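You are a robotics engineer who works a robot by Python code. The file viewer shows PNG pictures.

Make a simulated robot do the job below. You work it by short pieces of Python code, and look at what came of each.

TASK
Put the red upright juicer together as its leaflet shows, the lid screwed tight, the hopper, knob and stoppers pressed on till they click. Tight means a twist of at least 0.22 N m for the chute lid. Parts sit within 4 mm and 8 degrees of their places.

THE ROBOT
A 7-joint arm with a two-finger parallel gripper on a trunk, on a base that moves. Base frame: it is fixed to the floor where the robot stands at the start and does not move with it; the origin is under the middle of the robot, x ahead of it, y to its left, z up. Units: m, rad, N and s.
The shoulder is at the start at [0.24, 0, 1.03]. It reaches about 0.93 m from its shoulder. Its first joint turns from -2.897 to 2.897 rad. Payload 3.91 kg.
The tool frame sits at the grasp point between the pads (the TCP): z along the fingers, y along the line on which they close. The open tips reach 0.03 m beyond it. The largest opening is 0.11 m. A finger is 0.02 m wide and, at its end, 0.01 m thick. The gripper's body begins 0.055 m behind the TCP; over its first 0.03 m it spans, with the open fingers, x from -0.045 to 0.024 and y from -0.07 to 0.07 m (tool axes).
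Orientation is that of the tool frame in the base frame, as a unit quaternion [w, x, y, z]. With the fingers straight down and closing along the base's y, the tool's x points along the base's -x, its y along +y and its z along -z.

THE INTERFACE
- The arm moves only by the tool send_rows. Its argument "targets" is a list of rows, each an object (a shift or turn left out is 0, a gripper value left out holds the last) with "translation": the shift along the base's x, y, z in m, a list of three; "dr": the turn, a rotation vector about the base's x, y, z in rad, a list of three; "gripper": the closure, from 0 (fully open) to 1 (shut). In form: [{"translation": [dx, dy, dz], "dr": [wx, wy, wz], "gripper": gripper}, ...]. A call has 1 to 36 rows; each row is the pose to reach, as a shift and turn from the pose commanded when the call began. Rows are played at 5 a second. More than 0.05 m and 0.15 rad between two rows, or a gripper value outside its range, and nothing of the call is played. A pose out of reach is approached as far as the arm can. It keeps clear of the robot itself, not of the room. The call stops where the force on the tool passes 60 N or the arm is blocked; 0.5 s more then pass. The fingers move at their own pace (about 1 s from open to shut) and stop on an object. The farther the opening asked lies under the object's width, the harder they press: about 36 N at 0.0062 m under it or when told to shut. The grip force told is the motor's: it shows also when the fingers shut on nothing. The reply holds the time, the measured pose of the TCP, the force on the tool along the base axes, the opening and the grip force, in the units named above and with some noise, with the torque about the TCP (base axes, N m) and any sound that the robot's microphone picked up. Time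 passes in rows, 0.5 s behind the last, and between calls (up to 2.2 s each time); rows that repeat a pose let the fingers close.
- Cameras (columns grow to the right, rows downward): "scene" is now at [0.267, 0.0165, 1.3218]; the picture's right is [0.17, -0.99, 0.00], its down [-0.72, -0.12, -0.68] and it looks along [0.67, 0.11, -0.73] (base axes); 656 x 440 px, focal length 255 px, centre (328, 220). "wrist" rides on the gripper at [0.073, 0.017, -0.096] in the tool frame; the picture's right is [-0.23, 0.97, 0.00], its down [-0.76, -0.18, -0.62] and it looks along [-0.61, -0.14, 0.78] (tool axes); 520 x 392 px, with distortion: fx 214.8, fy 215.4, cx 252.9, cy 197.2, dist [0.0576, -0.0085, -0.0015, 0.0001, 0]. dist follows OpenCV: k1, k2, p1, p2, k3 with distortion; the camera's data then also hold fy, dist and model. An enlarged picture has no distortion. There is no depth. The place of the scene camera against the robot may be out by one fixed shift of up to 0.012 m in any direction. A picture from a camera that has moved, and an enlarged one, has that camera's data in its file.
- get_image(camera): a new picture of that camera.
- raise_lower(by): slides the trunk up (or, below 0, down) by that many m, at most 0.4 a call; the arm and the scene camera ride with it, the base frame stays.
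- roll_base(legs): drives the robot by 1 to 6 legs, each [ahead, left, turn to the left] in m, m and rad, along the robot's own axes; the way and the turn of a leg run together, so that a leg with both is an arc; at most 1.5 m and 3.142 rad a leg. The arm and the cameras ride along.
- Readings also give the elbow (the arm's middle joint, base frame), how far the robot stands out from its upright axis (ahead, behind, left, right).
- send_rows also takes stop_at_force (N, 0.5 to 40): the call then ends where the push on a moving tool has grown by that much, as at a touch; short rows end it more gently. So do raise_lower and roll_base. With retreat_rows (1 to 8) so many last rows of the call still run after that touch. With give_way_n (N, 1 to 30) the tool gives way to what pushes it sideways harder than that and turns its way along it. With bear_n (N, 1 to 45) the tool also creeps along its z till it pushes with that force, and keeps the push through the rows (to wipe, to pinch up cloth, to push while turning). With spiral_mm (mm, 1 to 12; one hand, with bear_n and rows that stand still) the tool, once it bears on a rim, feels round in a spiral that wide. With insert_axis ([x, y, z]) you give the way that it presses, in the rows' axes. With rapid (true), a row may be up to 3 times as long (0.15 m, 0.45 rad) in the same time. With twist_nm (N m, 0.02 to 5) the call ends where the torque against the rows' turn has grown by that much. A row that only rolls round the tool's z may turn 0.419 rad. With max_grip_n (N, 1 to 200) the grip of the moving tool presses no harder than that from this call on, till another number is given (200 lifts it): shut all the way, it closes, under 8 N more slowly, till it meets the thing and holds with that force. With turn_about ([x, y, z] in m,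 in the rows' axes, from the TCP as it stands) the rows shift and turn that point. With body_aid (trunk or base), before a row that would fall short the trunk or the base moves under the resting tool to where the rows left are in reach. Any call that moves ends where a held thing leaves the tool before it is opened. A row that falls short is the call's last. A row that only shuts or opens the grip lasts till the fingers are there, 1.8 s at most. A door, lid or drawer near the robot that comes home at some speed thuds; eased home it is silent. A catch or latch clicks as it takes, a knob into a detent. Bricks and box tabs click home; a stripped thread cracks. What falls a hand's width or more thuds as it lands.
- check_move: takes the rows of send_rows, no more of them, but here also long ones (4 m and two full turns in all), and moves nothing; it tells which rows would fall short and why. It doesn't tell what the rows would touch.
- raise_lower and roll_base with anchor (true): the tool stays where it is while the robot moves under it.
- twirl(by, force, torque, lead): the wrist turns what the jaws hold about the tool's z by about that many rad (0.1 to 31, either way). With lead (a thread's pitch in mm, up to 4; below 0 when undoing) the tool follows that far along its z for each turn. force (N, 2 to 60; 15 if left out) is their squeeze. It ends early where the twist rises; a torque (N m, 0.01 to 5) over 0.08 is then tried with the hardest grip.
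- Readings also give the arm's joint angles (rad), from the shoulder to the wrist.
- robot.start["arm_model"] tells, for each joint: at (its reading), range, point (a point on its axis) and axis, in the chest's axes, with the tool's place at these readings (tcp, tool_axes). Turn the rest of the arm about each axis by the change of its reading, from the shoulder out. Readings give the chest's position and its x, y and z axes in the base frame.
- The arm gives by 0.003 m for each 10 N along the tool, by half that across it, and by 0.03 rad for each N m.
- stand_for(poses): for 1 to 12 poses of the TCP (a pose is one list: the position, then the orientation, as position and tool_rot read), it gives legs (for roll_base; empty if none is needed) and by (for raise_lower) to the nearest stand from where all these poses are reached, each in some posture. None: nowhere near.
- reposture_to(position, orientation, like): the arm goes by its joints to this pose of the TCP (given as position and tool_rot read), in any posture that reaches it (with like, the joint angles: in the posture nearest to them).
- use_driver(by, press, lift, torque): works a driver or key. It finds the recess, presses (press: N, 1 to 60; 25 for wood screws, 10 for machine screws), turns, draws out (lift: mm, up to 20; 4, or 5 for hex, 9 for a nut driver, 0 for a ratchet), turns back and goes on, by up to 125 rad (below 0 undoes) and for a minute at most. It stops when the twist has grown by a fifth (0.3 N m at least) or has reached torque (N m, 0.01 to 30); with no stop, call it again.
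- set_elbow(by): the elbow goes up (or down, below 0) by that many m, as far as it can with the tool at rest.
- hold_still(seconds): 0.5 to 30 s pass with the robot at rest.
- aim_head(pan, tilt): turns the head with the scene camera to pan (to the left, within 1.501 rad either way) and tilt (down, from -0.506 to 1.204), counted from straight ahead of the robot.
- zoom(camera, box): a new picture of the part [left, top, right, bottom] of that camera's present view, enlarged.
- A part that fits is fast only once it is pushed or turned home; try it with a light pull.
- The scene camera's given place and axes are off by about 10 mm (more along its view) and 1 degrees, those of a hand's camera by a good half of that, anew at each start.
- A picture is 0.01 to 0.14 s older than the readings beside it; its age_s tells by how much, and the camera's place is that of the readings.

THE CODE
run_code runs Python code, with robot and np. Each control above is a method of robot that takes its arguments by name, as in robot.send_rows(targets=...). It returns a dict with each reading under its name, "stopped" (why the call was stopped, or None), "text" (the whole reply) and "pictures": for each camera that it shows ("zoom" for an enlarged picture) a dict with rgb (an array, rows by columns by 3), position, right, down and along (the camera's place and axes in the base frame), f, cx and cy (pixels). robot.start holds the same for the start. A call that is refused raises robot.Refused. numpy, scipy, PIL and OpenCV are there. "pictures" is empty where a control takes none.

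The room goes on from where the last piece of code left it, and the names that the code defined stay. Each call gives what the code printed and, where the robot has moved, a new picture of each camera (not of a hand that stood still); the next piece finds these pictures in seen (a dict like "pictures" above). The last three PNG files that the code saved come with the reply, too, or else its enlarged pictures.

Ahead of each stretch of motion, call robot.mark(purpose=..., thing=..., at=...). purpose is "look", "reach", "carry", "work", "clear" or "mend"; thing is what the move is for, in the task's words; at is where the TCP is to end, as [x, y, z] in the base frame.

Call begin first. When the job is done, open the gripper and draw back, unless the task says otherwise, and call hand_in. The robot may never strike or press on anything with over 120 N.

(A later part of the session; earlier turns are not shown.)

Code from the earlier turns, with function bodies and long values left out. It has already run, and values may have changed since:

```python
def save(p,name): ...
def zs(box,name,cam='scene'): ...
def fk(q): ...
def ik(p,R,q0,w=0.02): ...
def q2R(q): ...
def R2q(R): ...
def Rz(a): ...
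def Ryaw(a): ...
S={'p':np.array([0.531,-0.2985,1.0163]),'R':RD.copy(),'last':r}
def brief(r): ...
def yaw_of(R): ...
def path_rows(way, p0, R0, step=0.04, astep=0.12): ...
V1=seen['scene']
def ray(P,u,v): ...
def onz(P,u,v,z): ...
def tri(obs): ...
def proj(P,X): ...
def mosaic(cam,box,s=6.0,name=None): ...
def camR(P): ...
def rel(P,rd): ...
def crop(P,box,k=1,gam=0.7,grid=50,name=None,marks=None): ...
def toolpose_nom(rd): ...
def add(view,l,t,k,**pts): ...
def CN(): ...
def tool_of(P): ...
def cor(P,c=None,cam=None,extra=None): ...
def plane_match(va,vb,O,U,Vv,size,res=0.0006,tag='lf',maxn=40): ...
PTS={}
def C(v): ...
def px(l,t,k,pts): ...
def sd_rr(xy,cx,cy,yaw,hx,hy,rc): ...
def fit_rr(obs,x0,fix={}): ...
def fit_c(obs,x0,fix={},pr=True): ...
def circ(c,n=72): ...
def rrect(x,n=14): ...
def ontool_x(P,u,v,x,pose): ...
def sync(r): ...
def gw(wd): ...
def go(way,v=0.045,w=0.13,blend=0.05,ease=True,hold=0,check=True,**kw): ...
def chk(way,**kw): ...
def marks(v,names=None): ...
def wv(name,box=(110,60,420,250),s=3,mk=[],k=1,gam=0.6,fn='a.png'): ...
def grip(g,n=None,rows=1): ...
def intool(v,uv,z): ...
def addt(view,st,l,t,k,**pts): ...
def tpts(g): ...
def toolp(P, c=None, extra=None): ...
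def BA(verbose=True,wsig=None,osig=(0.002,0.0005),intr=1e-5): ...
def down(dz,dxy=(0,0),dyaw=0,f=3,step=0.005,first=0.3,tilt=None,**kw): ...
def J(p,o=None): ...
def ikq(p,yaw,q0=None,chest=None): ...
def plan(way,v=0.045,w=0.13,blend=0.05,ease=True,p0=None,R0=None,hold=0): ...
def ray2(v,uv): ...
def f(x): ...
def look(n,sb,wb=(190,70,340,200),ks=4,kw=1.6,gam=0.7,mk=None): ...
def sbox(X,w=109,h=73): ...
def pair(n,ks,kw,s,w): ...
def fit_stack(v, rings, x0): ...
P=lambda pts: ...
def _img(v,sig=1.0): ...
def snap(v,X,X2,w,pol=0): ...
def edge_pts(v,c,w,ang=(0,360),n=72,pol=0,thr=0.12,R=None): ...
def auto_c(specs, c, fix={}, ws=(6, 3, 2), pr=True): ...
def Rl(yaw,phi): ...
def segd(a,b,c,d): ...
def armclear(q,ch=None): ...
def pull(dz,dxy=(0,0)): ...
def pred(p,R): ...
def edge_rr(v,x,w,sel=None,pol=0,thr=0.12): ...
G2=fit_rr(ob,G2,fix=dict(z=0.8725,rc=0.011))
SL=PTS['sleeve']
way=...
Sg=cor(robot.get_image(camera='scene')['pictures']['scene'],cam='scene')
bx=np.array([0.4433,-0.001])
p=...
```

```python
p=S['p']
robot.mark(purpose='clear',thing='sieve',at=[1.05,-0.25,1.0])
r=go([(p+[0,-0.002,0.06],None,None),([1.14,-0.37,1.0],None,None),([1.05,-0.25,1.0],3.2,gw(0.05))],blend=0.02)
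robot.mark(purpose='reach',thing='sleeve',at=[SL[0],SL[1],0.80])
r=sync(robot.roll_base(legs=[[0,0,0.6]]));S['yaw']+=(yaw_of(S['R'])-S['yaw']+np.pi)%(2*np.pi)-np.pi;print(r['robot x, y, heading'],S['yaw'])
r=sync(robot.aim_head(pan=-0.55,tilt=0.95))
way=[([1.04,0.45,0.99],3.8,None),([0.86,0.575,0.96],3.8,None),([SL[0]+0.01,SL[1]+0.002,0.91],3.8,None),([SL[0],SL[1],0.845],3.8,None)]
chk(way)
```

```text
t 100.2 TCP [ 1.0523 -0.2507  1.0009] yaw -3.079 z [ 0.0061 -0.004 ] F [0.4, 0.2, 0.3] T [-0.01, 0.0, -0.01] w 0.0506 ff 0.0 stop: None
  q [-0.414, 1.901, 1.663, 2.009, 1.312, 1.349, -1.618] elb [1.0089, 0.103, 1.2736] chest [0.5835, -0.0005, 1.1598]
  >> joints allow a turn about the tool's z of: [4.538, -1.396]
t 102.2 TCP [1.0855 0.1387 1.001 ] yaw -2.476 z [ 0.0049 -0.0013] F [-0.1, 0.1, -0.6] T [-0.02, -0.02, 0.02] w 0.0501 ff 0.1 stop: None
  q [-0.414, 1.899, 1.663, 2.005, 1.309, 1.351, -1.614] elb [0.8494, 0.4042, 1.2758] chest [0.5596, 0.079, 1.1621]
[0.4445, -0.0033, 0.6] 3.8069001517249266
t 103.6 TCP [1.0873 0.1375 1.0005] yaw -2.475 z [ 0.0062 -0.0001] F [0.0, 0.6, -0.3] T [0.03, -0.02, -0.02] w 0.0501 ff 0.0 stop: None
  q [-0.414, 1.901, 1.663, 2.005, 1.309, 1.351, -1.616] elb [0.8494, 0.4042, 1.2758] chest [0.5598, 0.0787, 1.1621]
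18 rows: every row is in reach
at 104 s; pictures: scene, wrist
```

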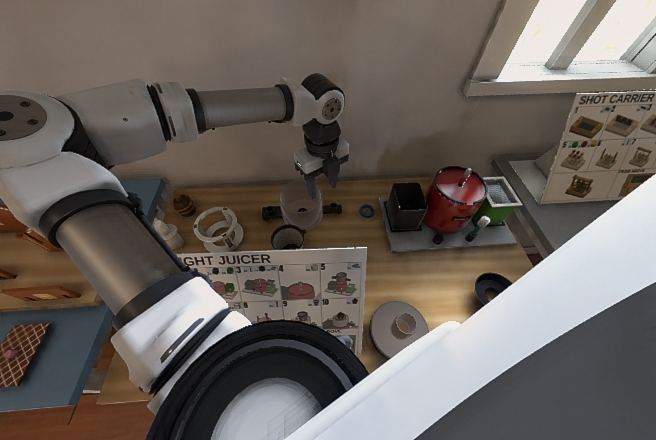

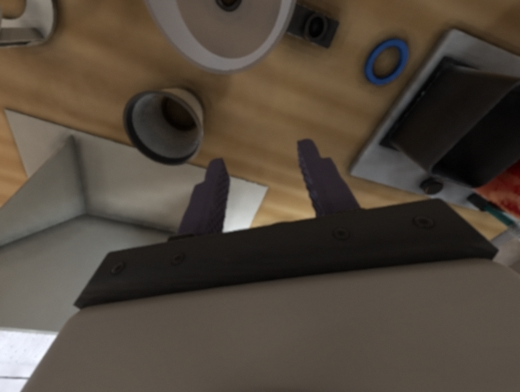

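```python
M=mosaic('scene',[140,155,530,265],name='s26');W=mosaic('wrist',[100,0,470,200],s=5,name='w26')
crop(M,[1400,0,2340,660],2,0.6,name='a.png',marks=marks('s26'));crop(M,[600,100,1450,660],2,0.6,name='b.png');crop(W,[0,0,2000,1200],1,0.6,name='c.png',marks=marks('w26'));
```

```text
at 104 s; pictures: a.png, b.png, c.png
```

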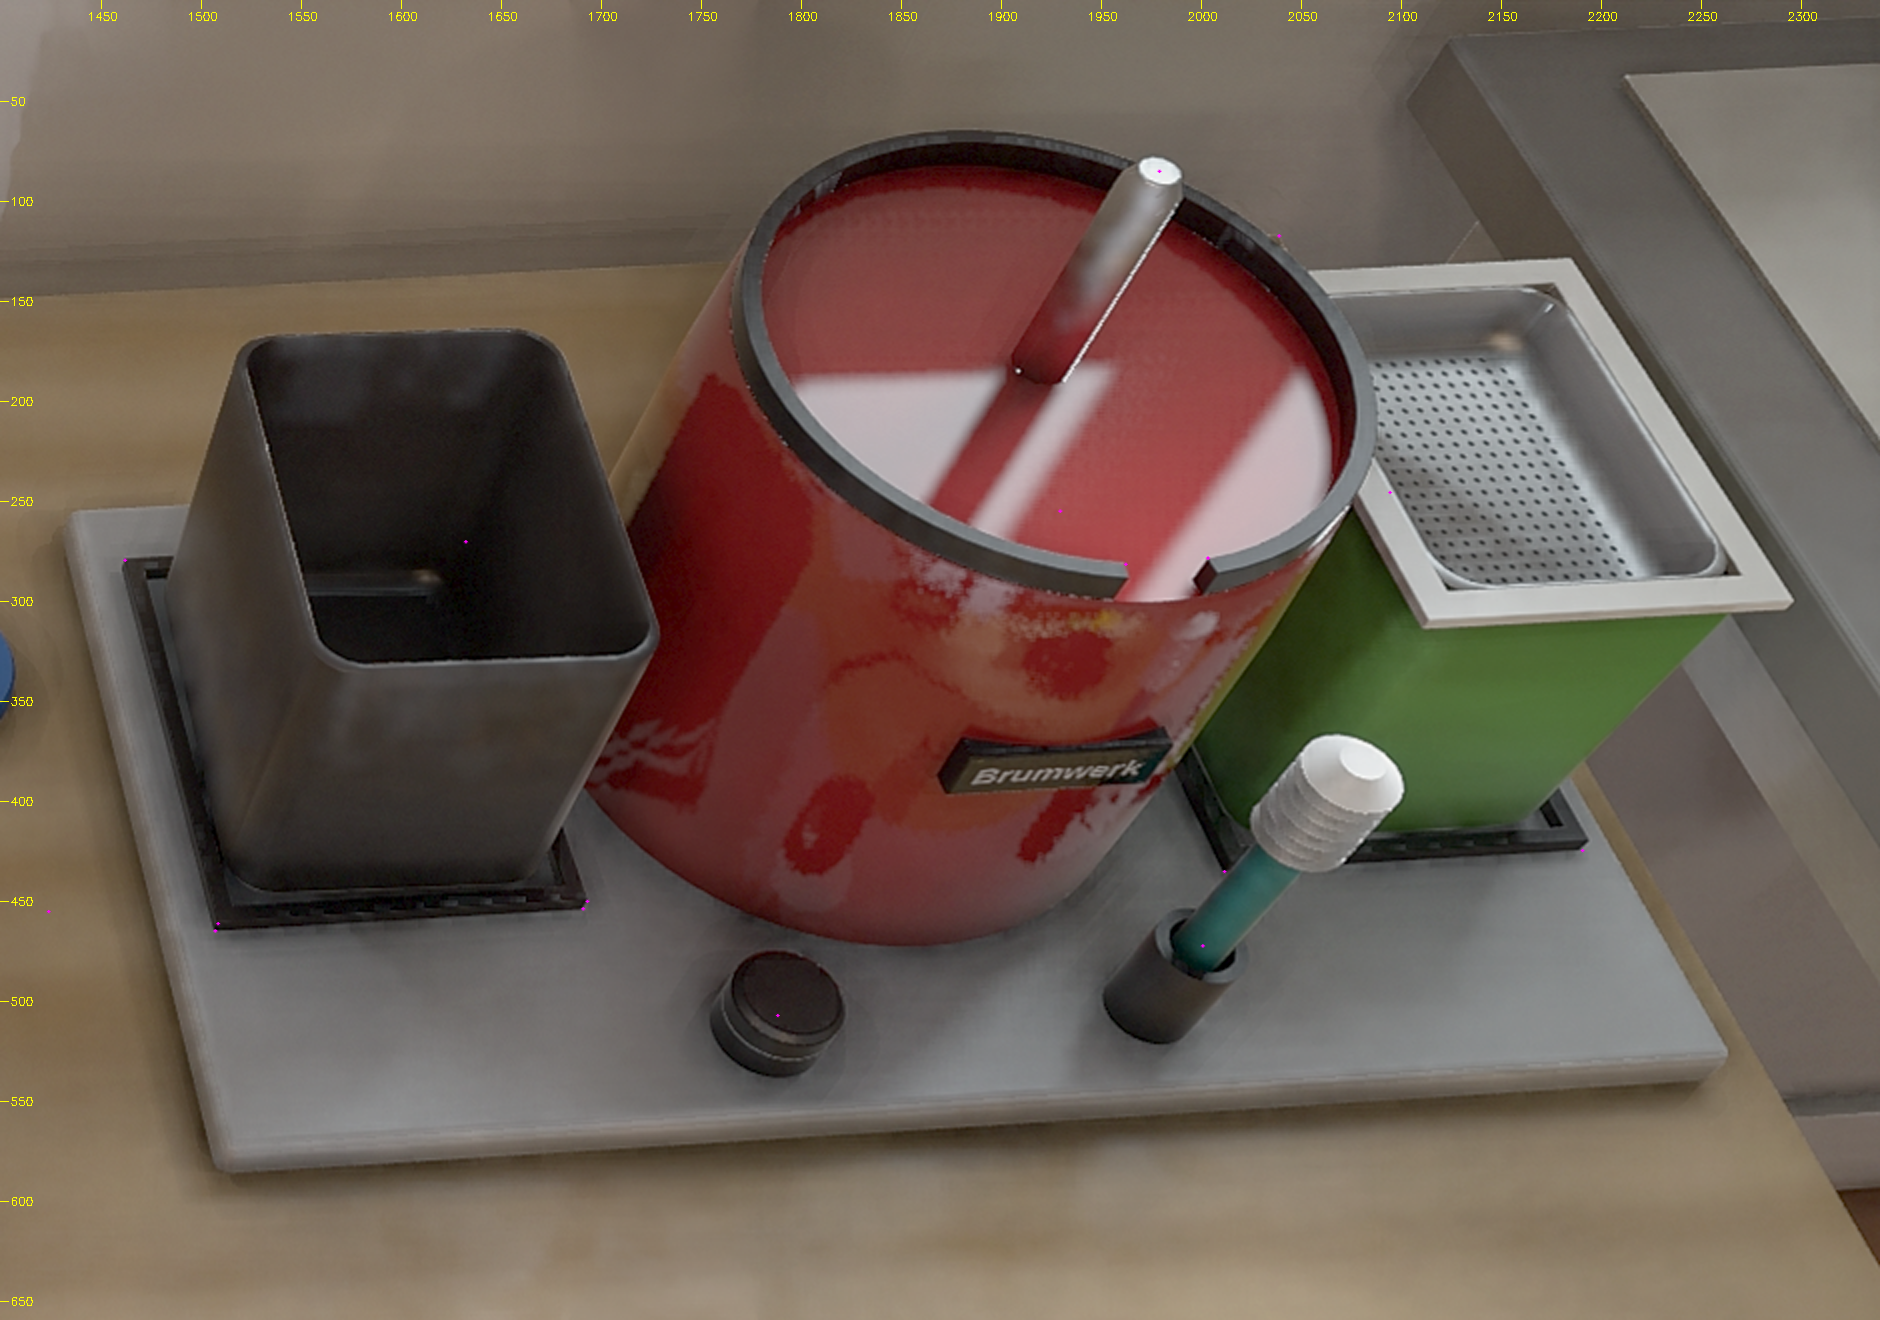

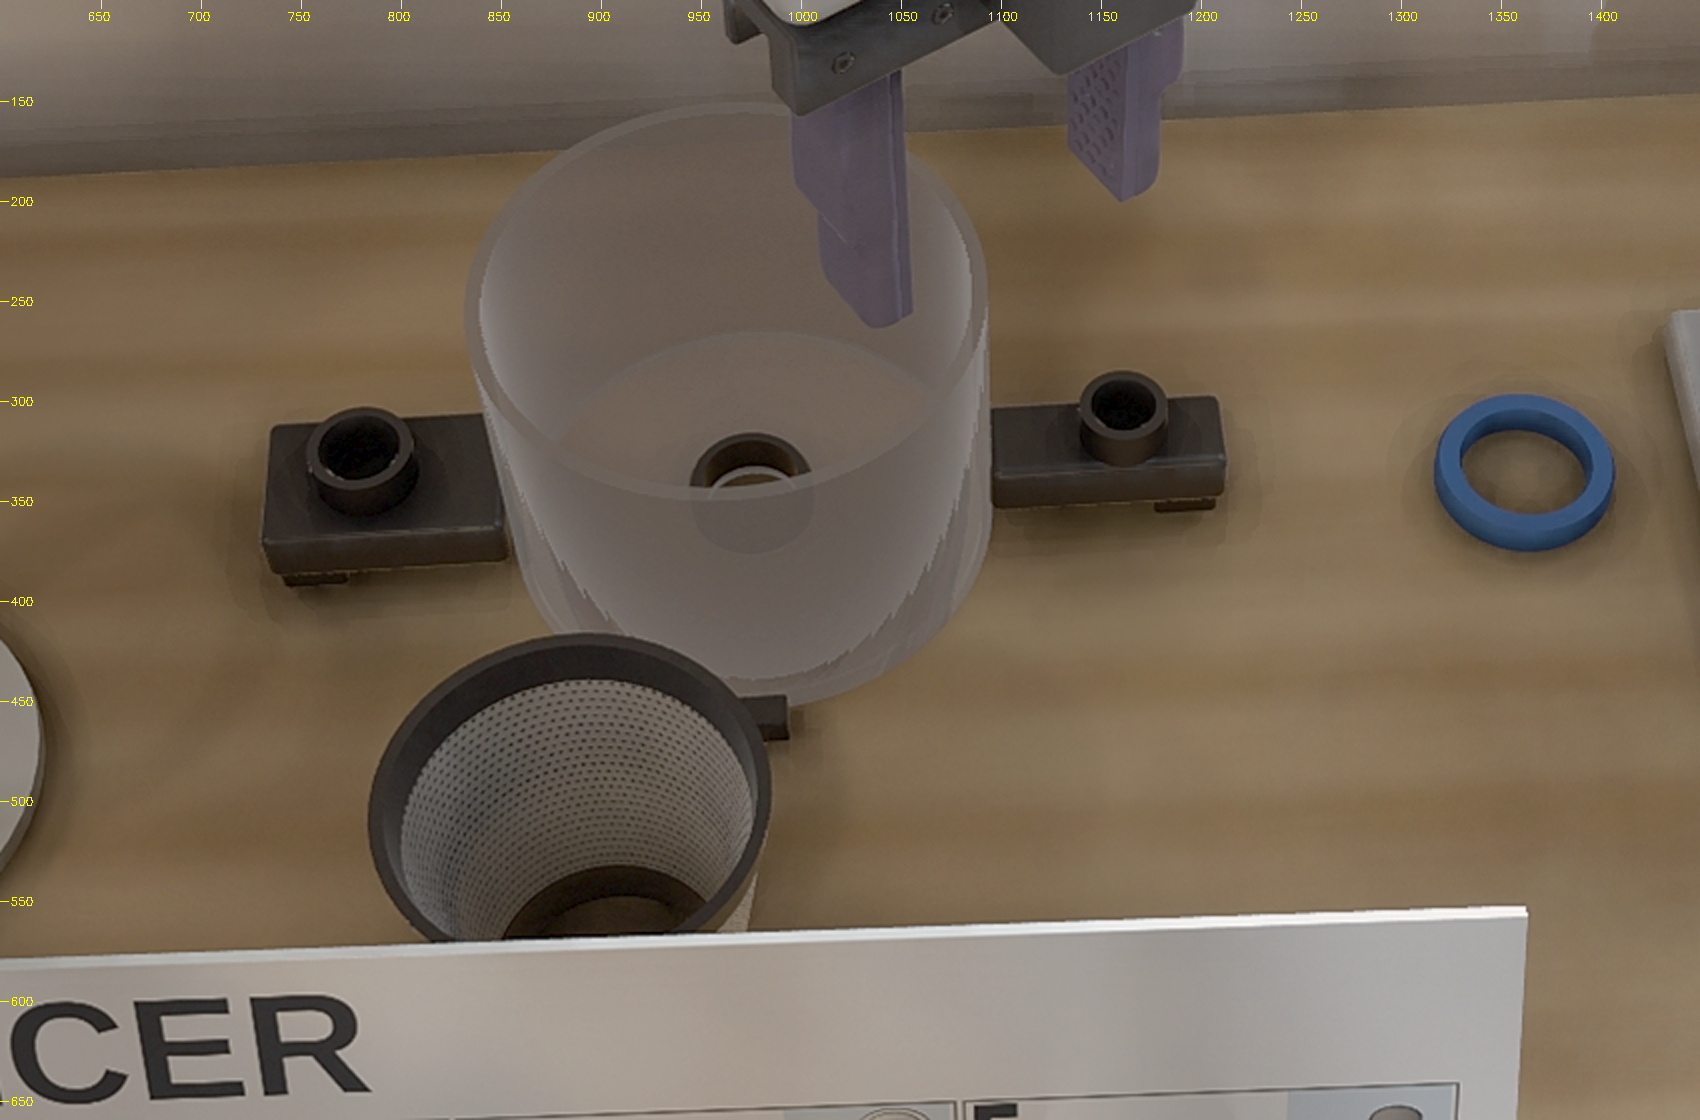

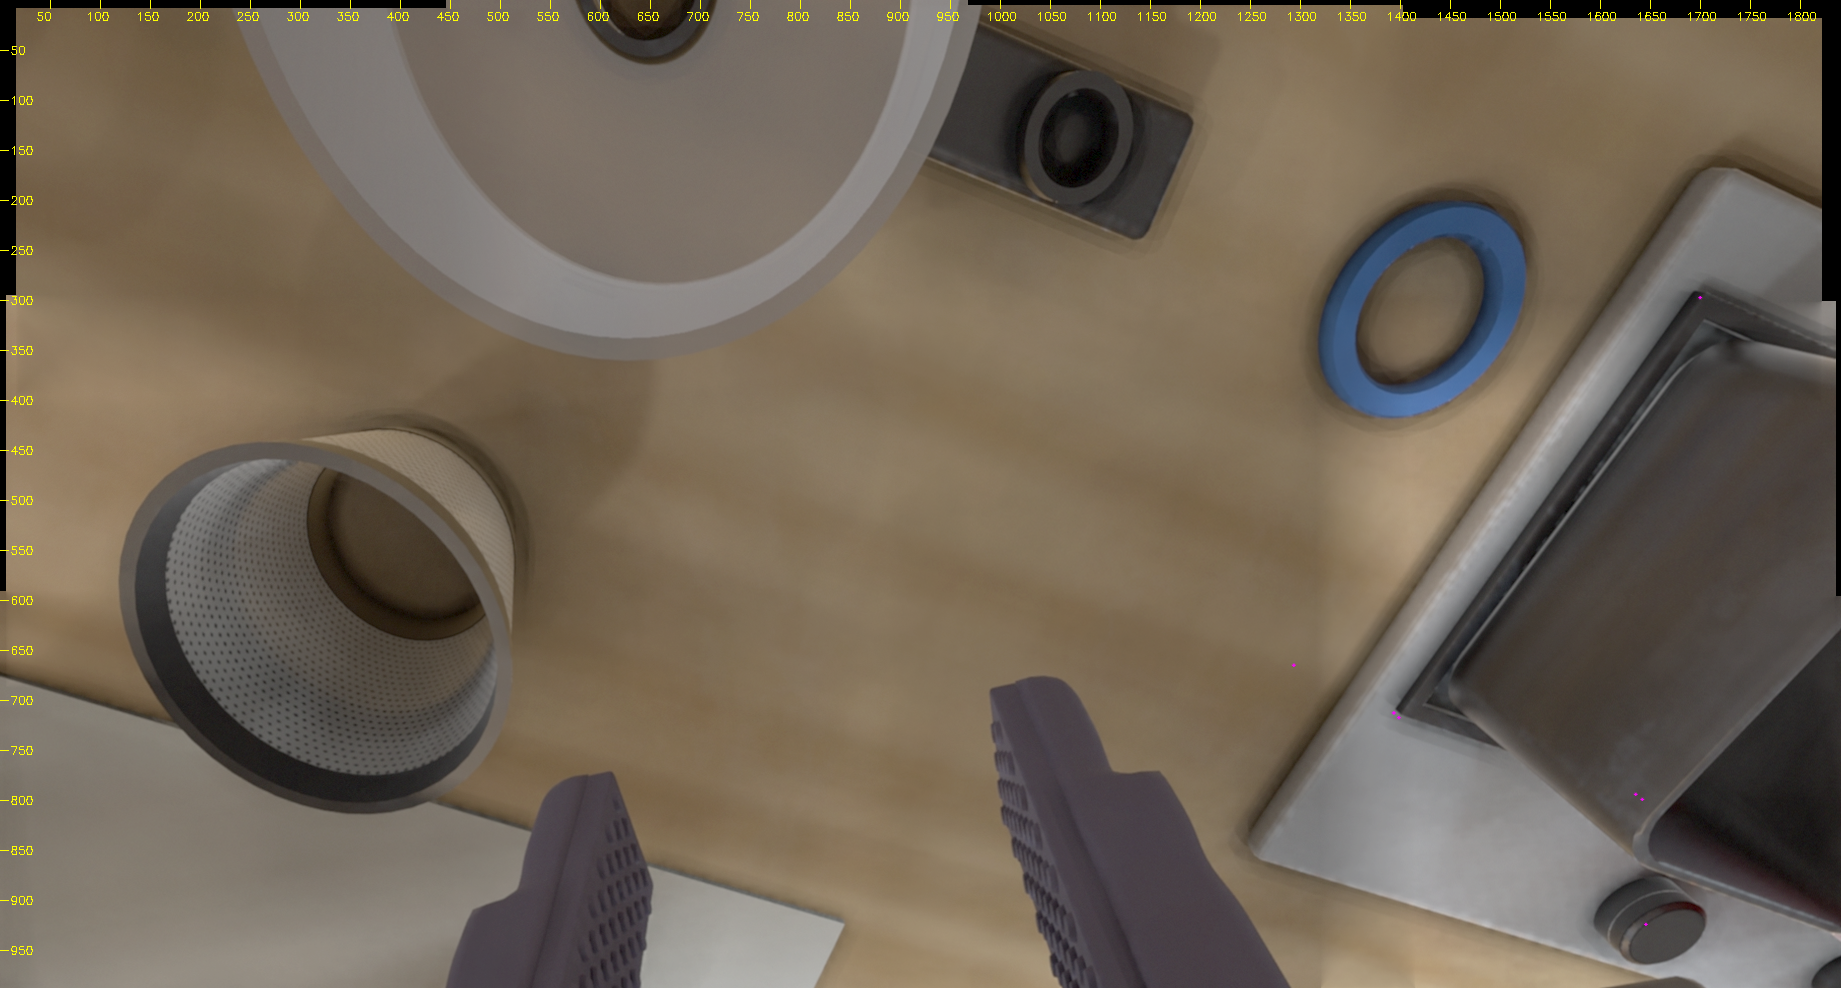

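```python
add('s26',1400,0,2,LS_BLt=(122,561),LS_FLb=(215,931),LS_FRb=(584,909),RS_FLb=(1225,872),RS_FRb=(1583,849),shaft=(1159,171),notchL=(1127,564),notchR=(1208,558))
print(pred([0.86,0.575,0.96],Ryaw(3.8)))
r=go(way,blend=0.06)
W=wv('w27',box=(200,70,330,180),s=6,k=1.5,gam=0.7,mk=[(circ([SL[0],SL[1],SL[2],0.013]),(255,0,255))]);print(armclear(r['joint angles']))
```

```text
(array([-1.42,  1.79,  1.73,  1.85,  1.4 ,  1.36, -0.45]), {'elbow': array([0.522, 0.468, 1.235]), 'upper': np.float64(0.286), 'fore': np.float64(0.184), 'elb': np.float64(0.402), 'wrist': np.float64(0.137)})
t 107.5 TCP [0.7079 0.5499 0.8431] yaw -2.486 z [-0.0029 -0.0024] F [-0.2, 0.6, 0.0] T [0.01, -0.01, -0.02] w 0.0501 ff 0.0 stop: None
  q [-1.775, 1.667, 1.95, 2.042, 1.658, 1.194, -0.323] elb [0.4081, 0.4065, 1.1841] chest [0.5594, 0.0779, 1.1631]
  >> joints allow a turn about the tool's z of: [3.316, -2.618]
{'elbow': array([0.406, 0.408, 1.185]), 'upper': np.float64(0.287), 'fore': np.float64(0.18), 'elb': np.float64(0.487), 'wrist': np.float64(0.178)}
at 108 s; pictures: scene, wrist, a.png
```

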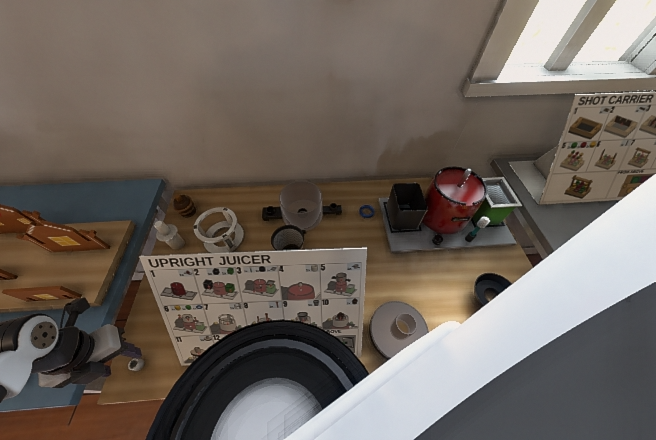

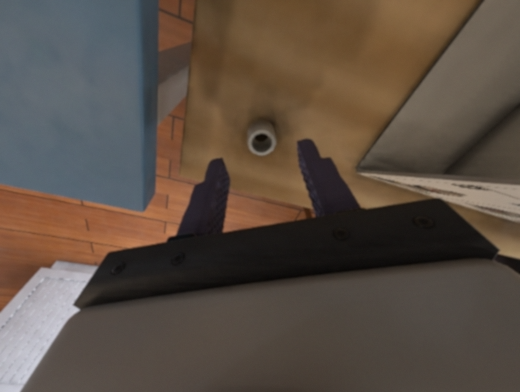

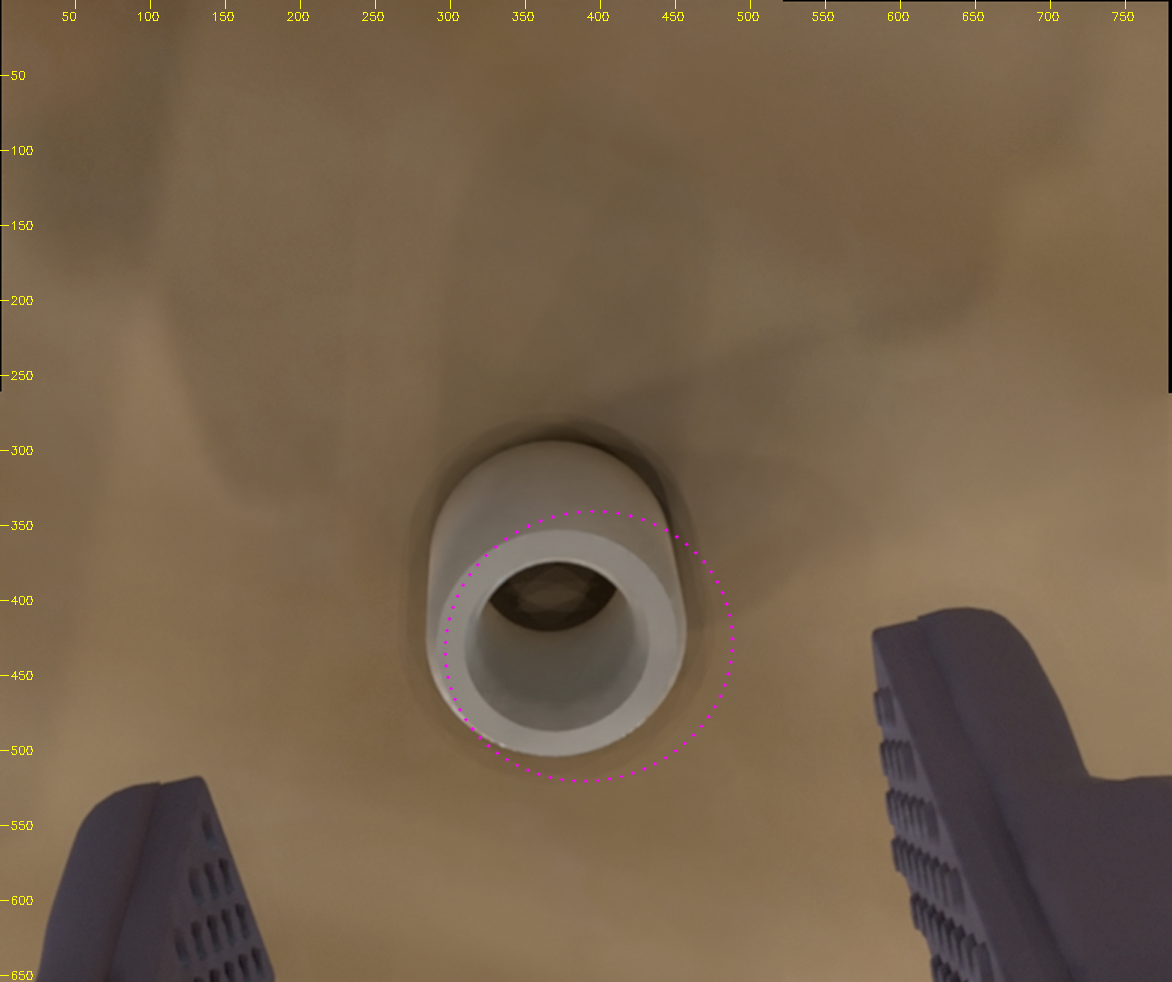

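```python
s0=onz(C('w27'),*px(0,0,1.5,[(557,646)])[0],SL[2])
si=auto_c([('w27',(0,360),0)],[s0[0],s0[1],SL[2],0.0084],fix=dict(z=SL[2]),ws=(3,2))
r=go([([si[0],si[1],0.798],3.8,None)],v=0.016)
r=grip(1.0,20)
W=wv('w28',box=(200,100,330,210),s=6,k=1.5,gam=0.7,mk=[(circ(si),(255,0,255))]);
```

```text
{'cx': 0.708, 'cy': 0.5489, 'z': 0.7814, 'r': 0.0081} res rms 0.17 n 66
t 109.2 TCP [0.7097 0.5461 0.7989] yaw -2.487 z [-0.0036 -0.0017] F [-0.2, 0.4, 0.1] T [-0.03, 0.01, 0.0] w 0.0501 ff 0.1 stop: None
  q [-1.751, 1.607, 2.03, 2.009, 1.74, 1.145, -0.344] elb [0.4166, 0.4162, 1.1613] chest [0.5595, 0.0779, 1.1629]
  >> joints allow a turn about the tool's z of: [3.316, -3.142]
t 111.2 TCP [0.7084 0.5472 0.7991] yaw -2.485 z [-0.0006 -0.0022] F [0.6, 0.1, 0.6] T [0.0, 0.0, -0.02] w 0.0226 ff 17.3 stop: None
  q [-1.754, 1.607, 2.03, 2.009, 1.74, 1.143, -0.344] elb [0.408, 0.4141, 1.1622] chest [0.5595, 0.0779, 1.1629]
  >> mean force: [-0.08, -0.09, 0.0]
  >> joints allow a turn about the tool's z of: [3.316, -3.142]
at 111 s; pictures: scene, wrist, a.png
```

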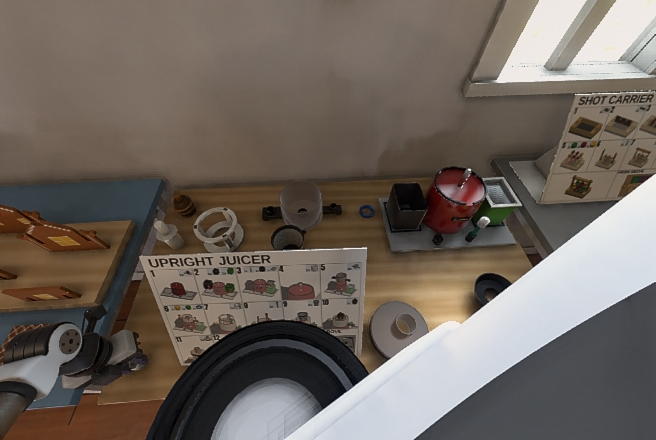

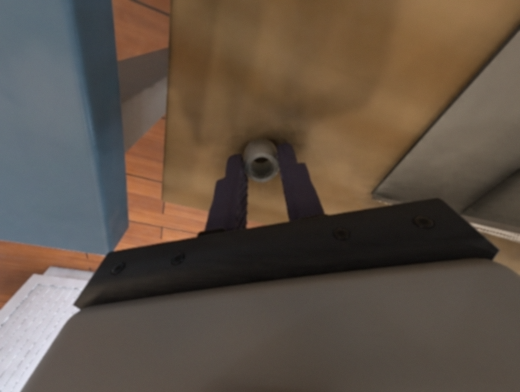

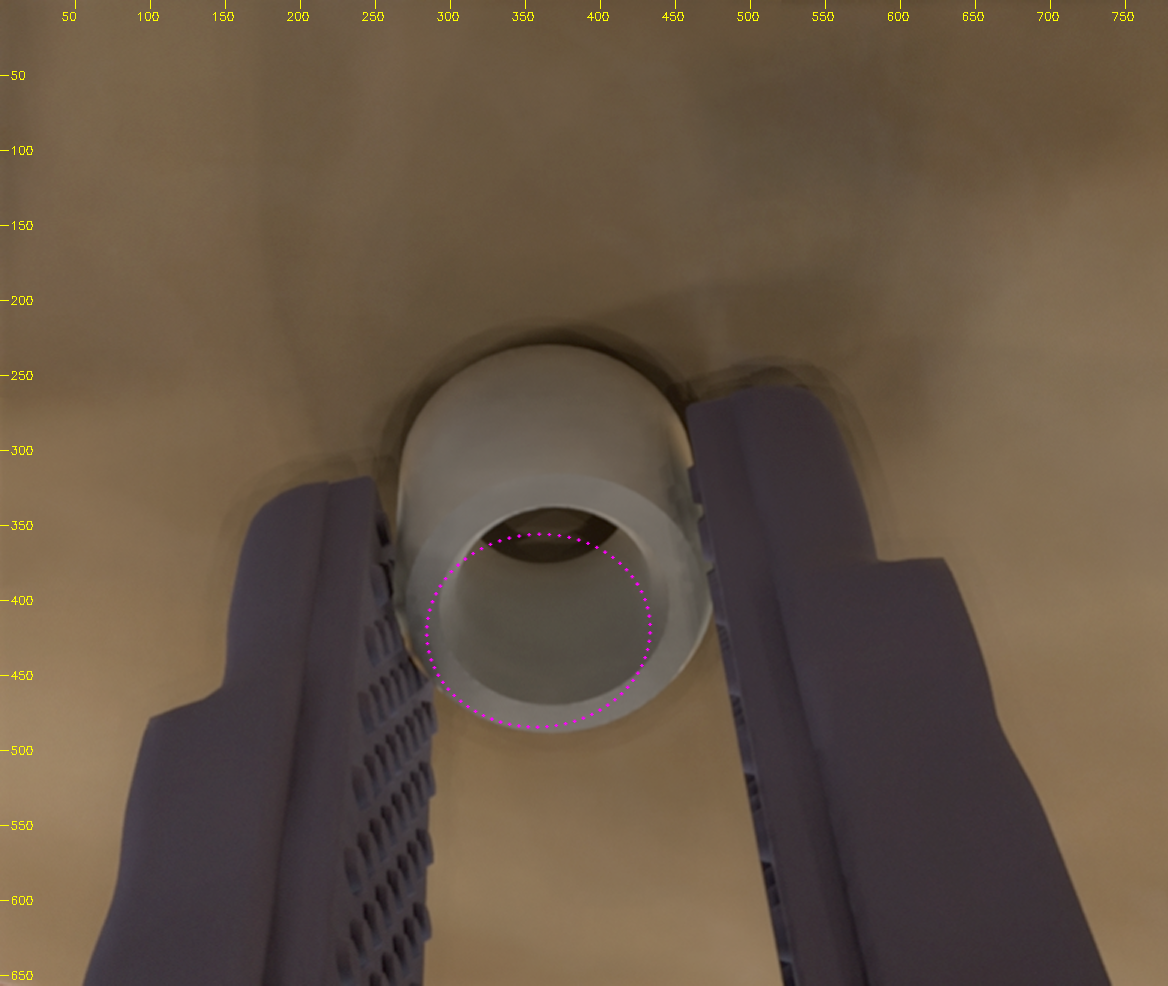

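```python
s1_=auto_c([('w28',(0,360),0)],[*onz(C('w28'),*px(0,0,1.5,[(553,606)])[0],SL[2]),0.0082],fix=dict(z=SL[2]),ws=(3,2))
sin_=S['R'].T@(s1_[:3]-S['p']);print(sin_)
SH=PTS['shaft'];T=SH+[0,0,0.0224+0.010]-Ryaw(3.4)@sin_
robot.mark(purpose='carry',thing='sleeve',at=[T[0],T[1],0.95])
p=S['p']
r=go([(p+[0.005,0.003,0.11],3.8,None),([0.86,0.58,0.97],3.75,None),([1.05,0.46,1.02],3.65,None),([1.16,-0.1,1.055],3.45,None),(T+[0,0,0.02],3.4,None),(T,3.4,None)],blend=0.05)
look(29,sbox(SH+[0,0,0.02],109,73),wb=(200,80,330,200),ks=2.5,kw=1.6,gam=0.7)
```

```text
{'cx': 0.7102, 'cy': 0.5487, 'z': 0.7814, 'r': 0.0082} res rms 0.13 n 62
[ 0.0024 -0.0001  0.0178]
t 118.2 TCP [ 1.1812 -0.2496  1.0206] yaw -2.881 z [0.0018 0.0029] F [0.0, -0.6, 0.3] T [0.03, 0.02, 0.02] w 0.0226 ff 17.4 stop: None
  q [0.724, 1.78, 1.758, 1.0, 1.297, 1.534, -1.361] elb [0.9897, 0.0599, 1.23] chest [0.56, 0.0786, 1.1603]
  >> joints allow a turn about the tool's z of: [4.363, -1.571]
at 118 s; pictures: scene, wrist, a.png, b.png
```

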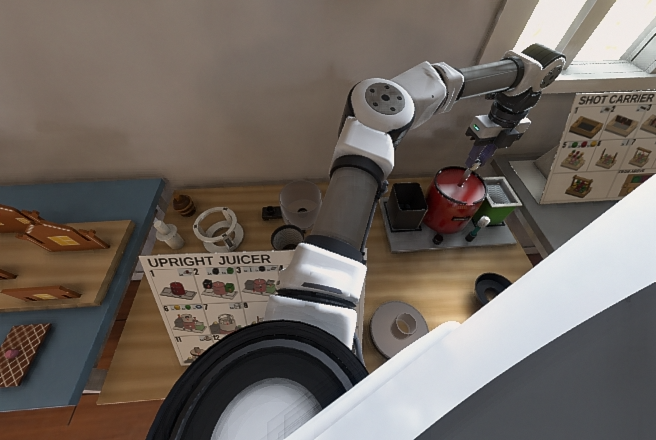

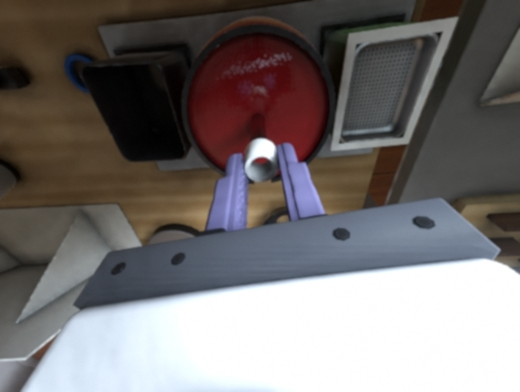

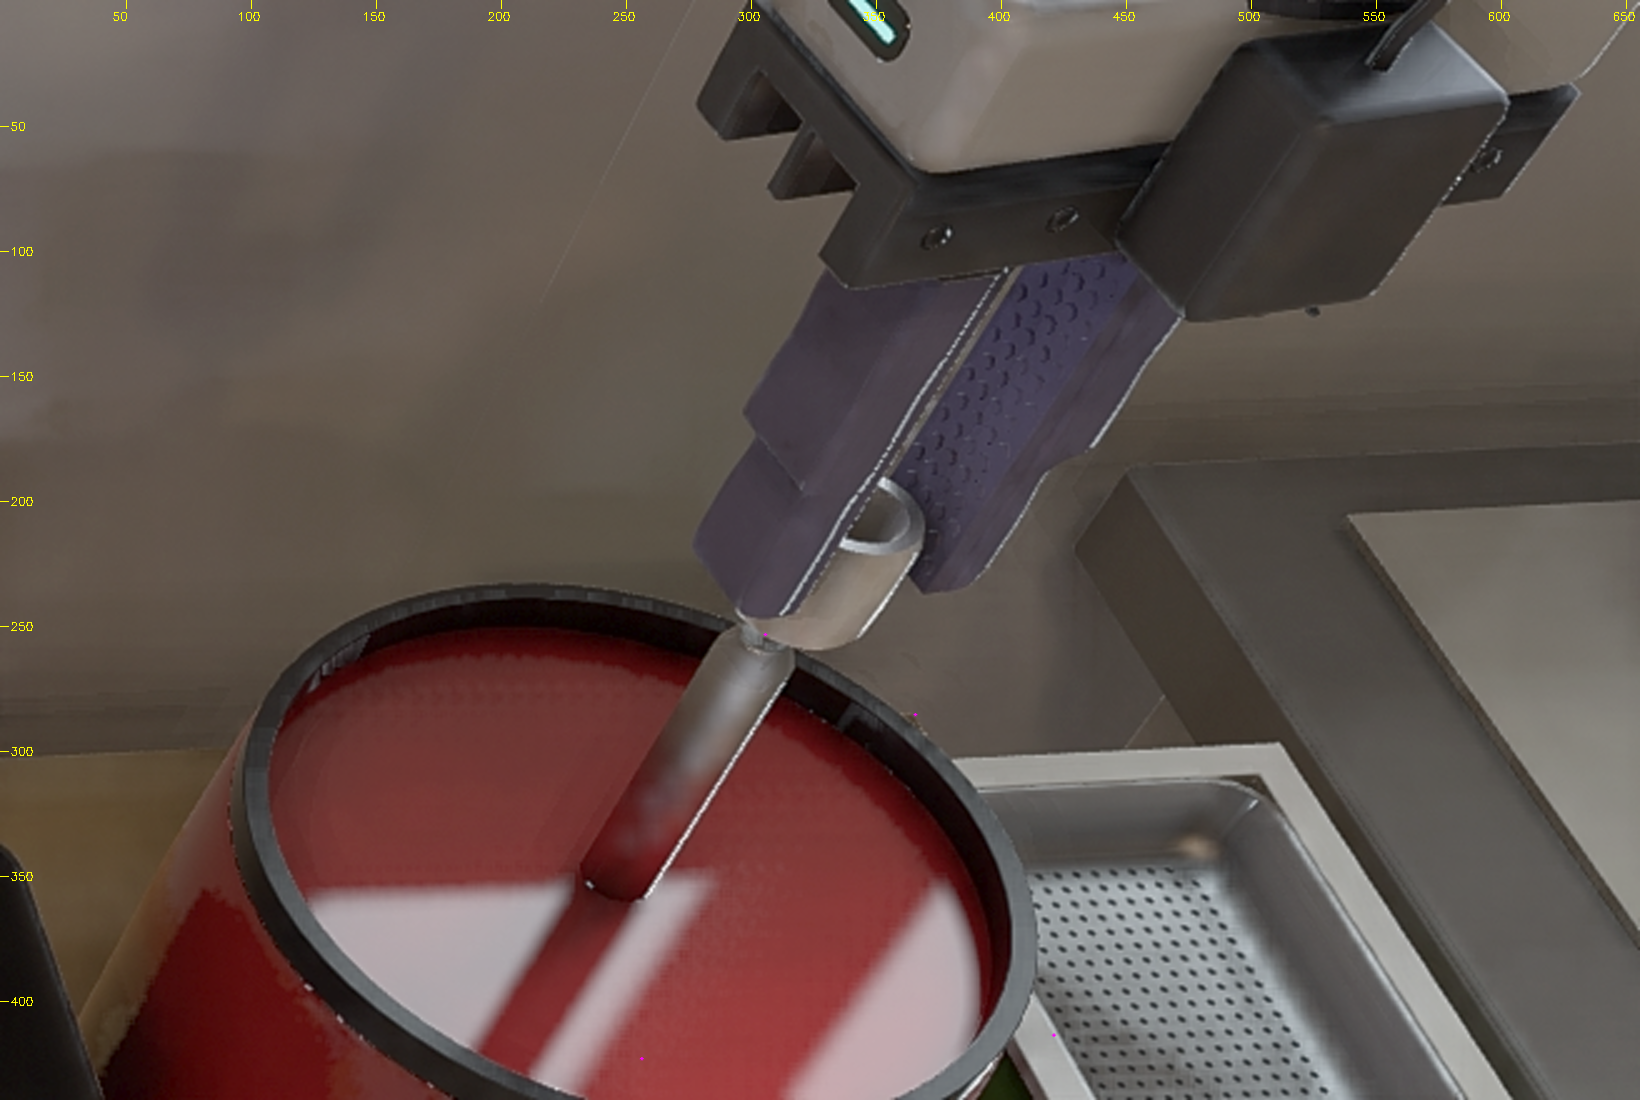

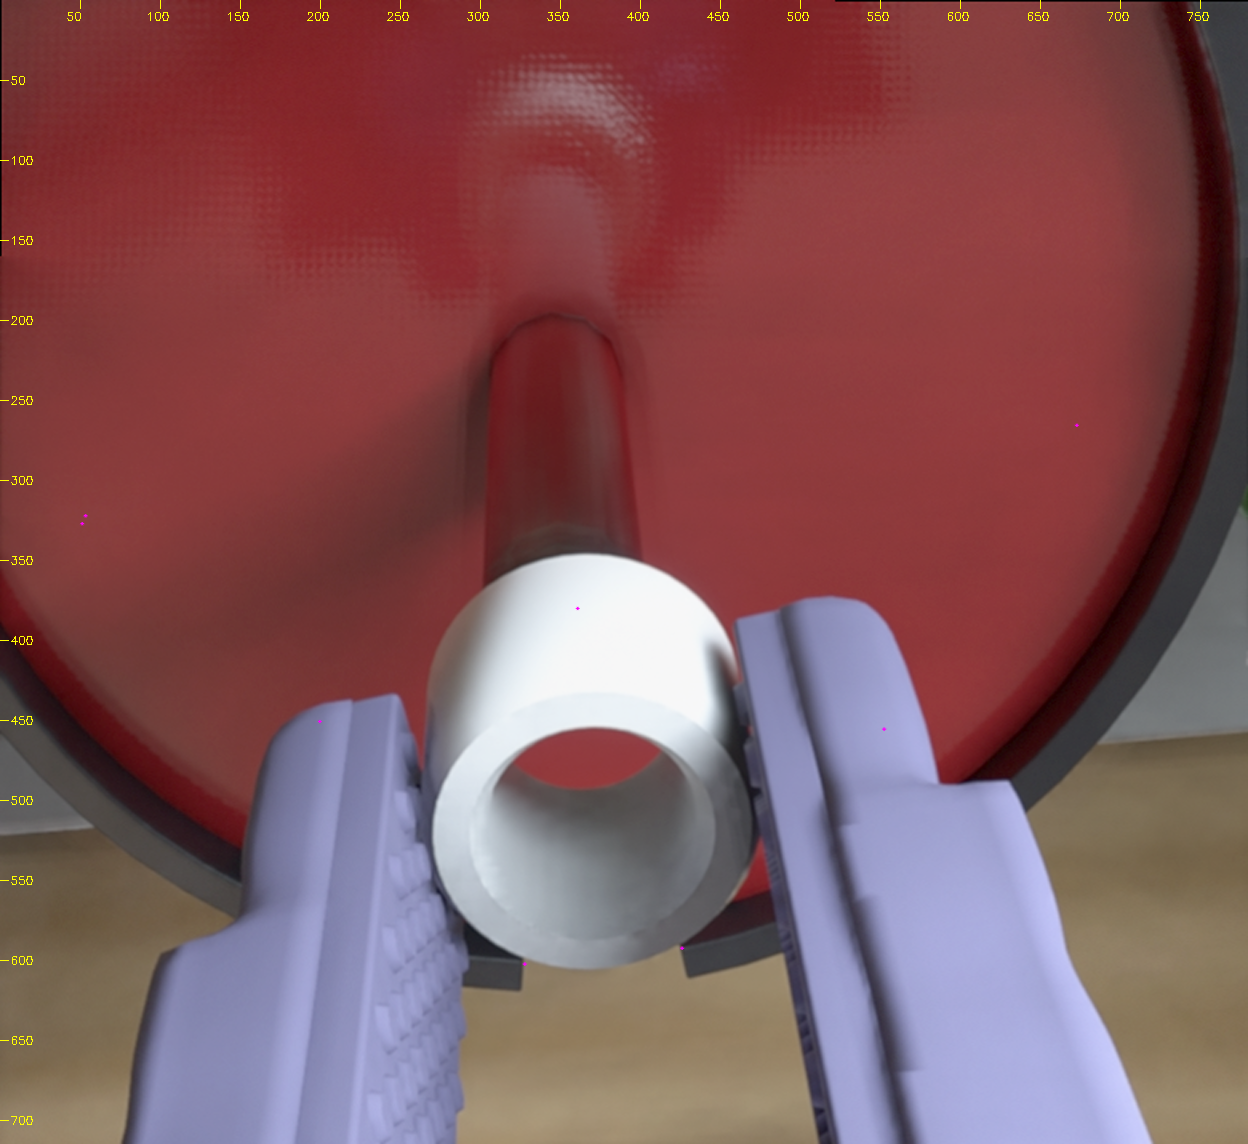

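```python
sb=pair(29,2.5,1.6,(617,874),(556,373));st=pair(29,2.5,1.6,(870,515),(592,833));print(sb,st,(st[0]-sb[0])*1000,S['p']+S['R']@sin_)
c=auto_c([('w29',(-70,80),0)],[sb[0][0],sb[0][1],sb[0][2],0.0065],fix=dict(z=sb[0][2]),ws=(3,2))
c=auto_c([('s29',(100,250),0)],[st[0][0],st[0][1],st[0][2]-0.0224,0.0117],fix=dict(z=st[0][2]-0.0224,r=0.0117),ws=(3,2))
W=mosaic('wrist',[170,10,350,190],s=6,name='w29b')
RI=auto_c([('s26',(0,360),0),('s2',(0,360),0),('s1',(-80,80),0),('w29b',(-80,80),0)],[1.1824,-0.248,0.916,0.0715],ws=(3,2))
```

```text
(array([ 1.1835, -0.2478,  0.9079]), [0.0001, 0.0001]) (array([ 1.1814, -0.25  ,  0.9993]), [0.0011, 0.0011]) [-2.1484 -2.2193 91.4284] [ 1.1835 -0.2488  1.0028]
{'cx': 1.1824, 'cy': -0.2475, 'z': 0.9079, 'r': 0.0071} res rms 0.18 n 62
{'cx': 1.1837, 'cy': -0.2499, 'z': 0.9769, 'r': 0.0117} res rms 0.34 n 67
{'cx': 1.1834, 'cy': -0.2479, 'z': 0.9154, 'r': 0.0715} res rms 0.27 n 259
at 118 s; pictures: 655_zoom.png, 656_zoom.png, 657_zoom.png
```

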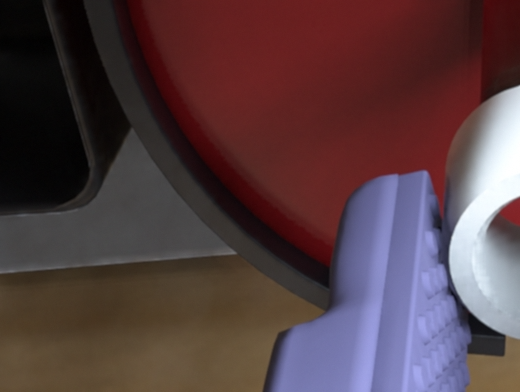

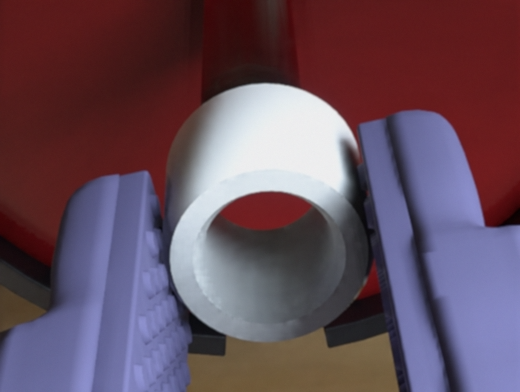

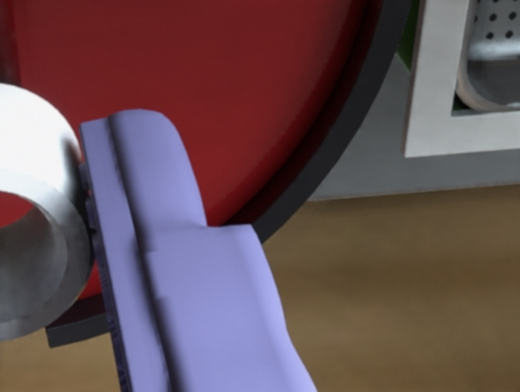

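```python
AXJ=np.array([1.1834,-0.2479])
r=down(0.078,(0.0001,0.0015),0,f=4,step=0.005,first=0.07)
print(S['p']+S['R']@sin_-[0,0,0.0224])
```

```text
t 121.7 TCP [ 1.1822 -0.2491  0.9559] yaw -2.880 z [0.0011 0.0033] F [-0.6, 1.1, 0.4] T [0.03, 0.0, 0.0] w 0.0226 ff 17.9 stop: stopped in row 15: the force on the tool changed by as much as was asked; the commanded pose now lies on the row's line, as far along as the tool got
  q [0.721, 1.696, 1.801, 1.019, 1.344, 1.445, -1.374] elb [0.9917, 0.0576, 1.1959] chest [0.5599, 0.0785, 1.1603]
  >> joints allow a turn about the tool's z of: [4.363, -1.571]
  >> stopped in row 15: the force on the tool changed by as much as was asked; the commanded pose now lies on the row's line, as far along as the tool got
[ 1.1845 -0.2484  0.9158]
at 122 s; pictures: scene, wrist
```

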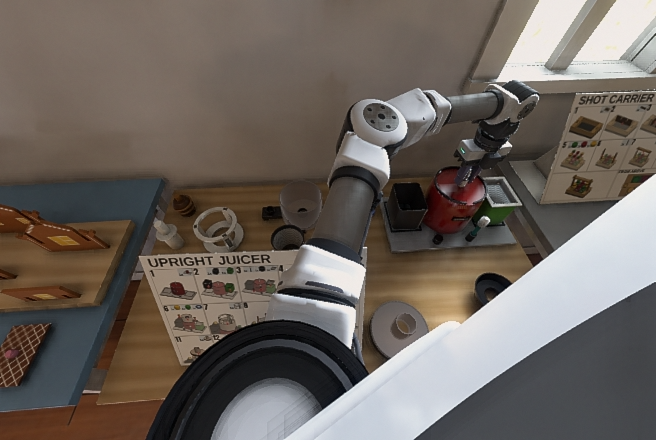

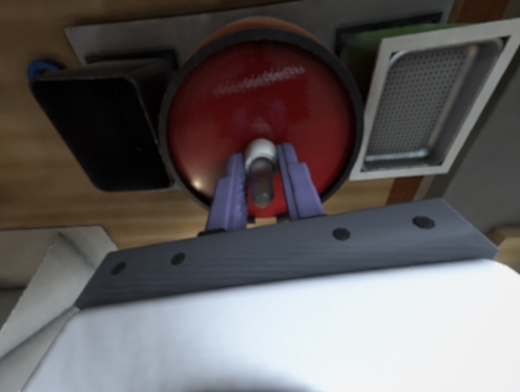

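```python
look(30,sbox([1.183,-0.248,0.93],80,54),wb=(200,90,330,215),ks=3,kw=1.5,gam=0.6,mk=np.r_[circ([*AXJ,0.908,0.007]),circ([*AXJ,0.908,0.0117])])
```

```text
at 122 s; pictures: a.png, b.png
```

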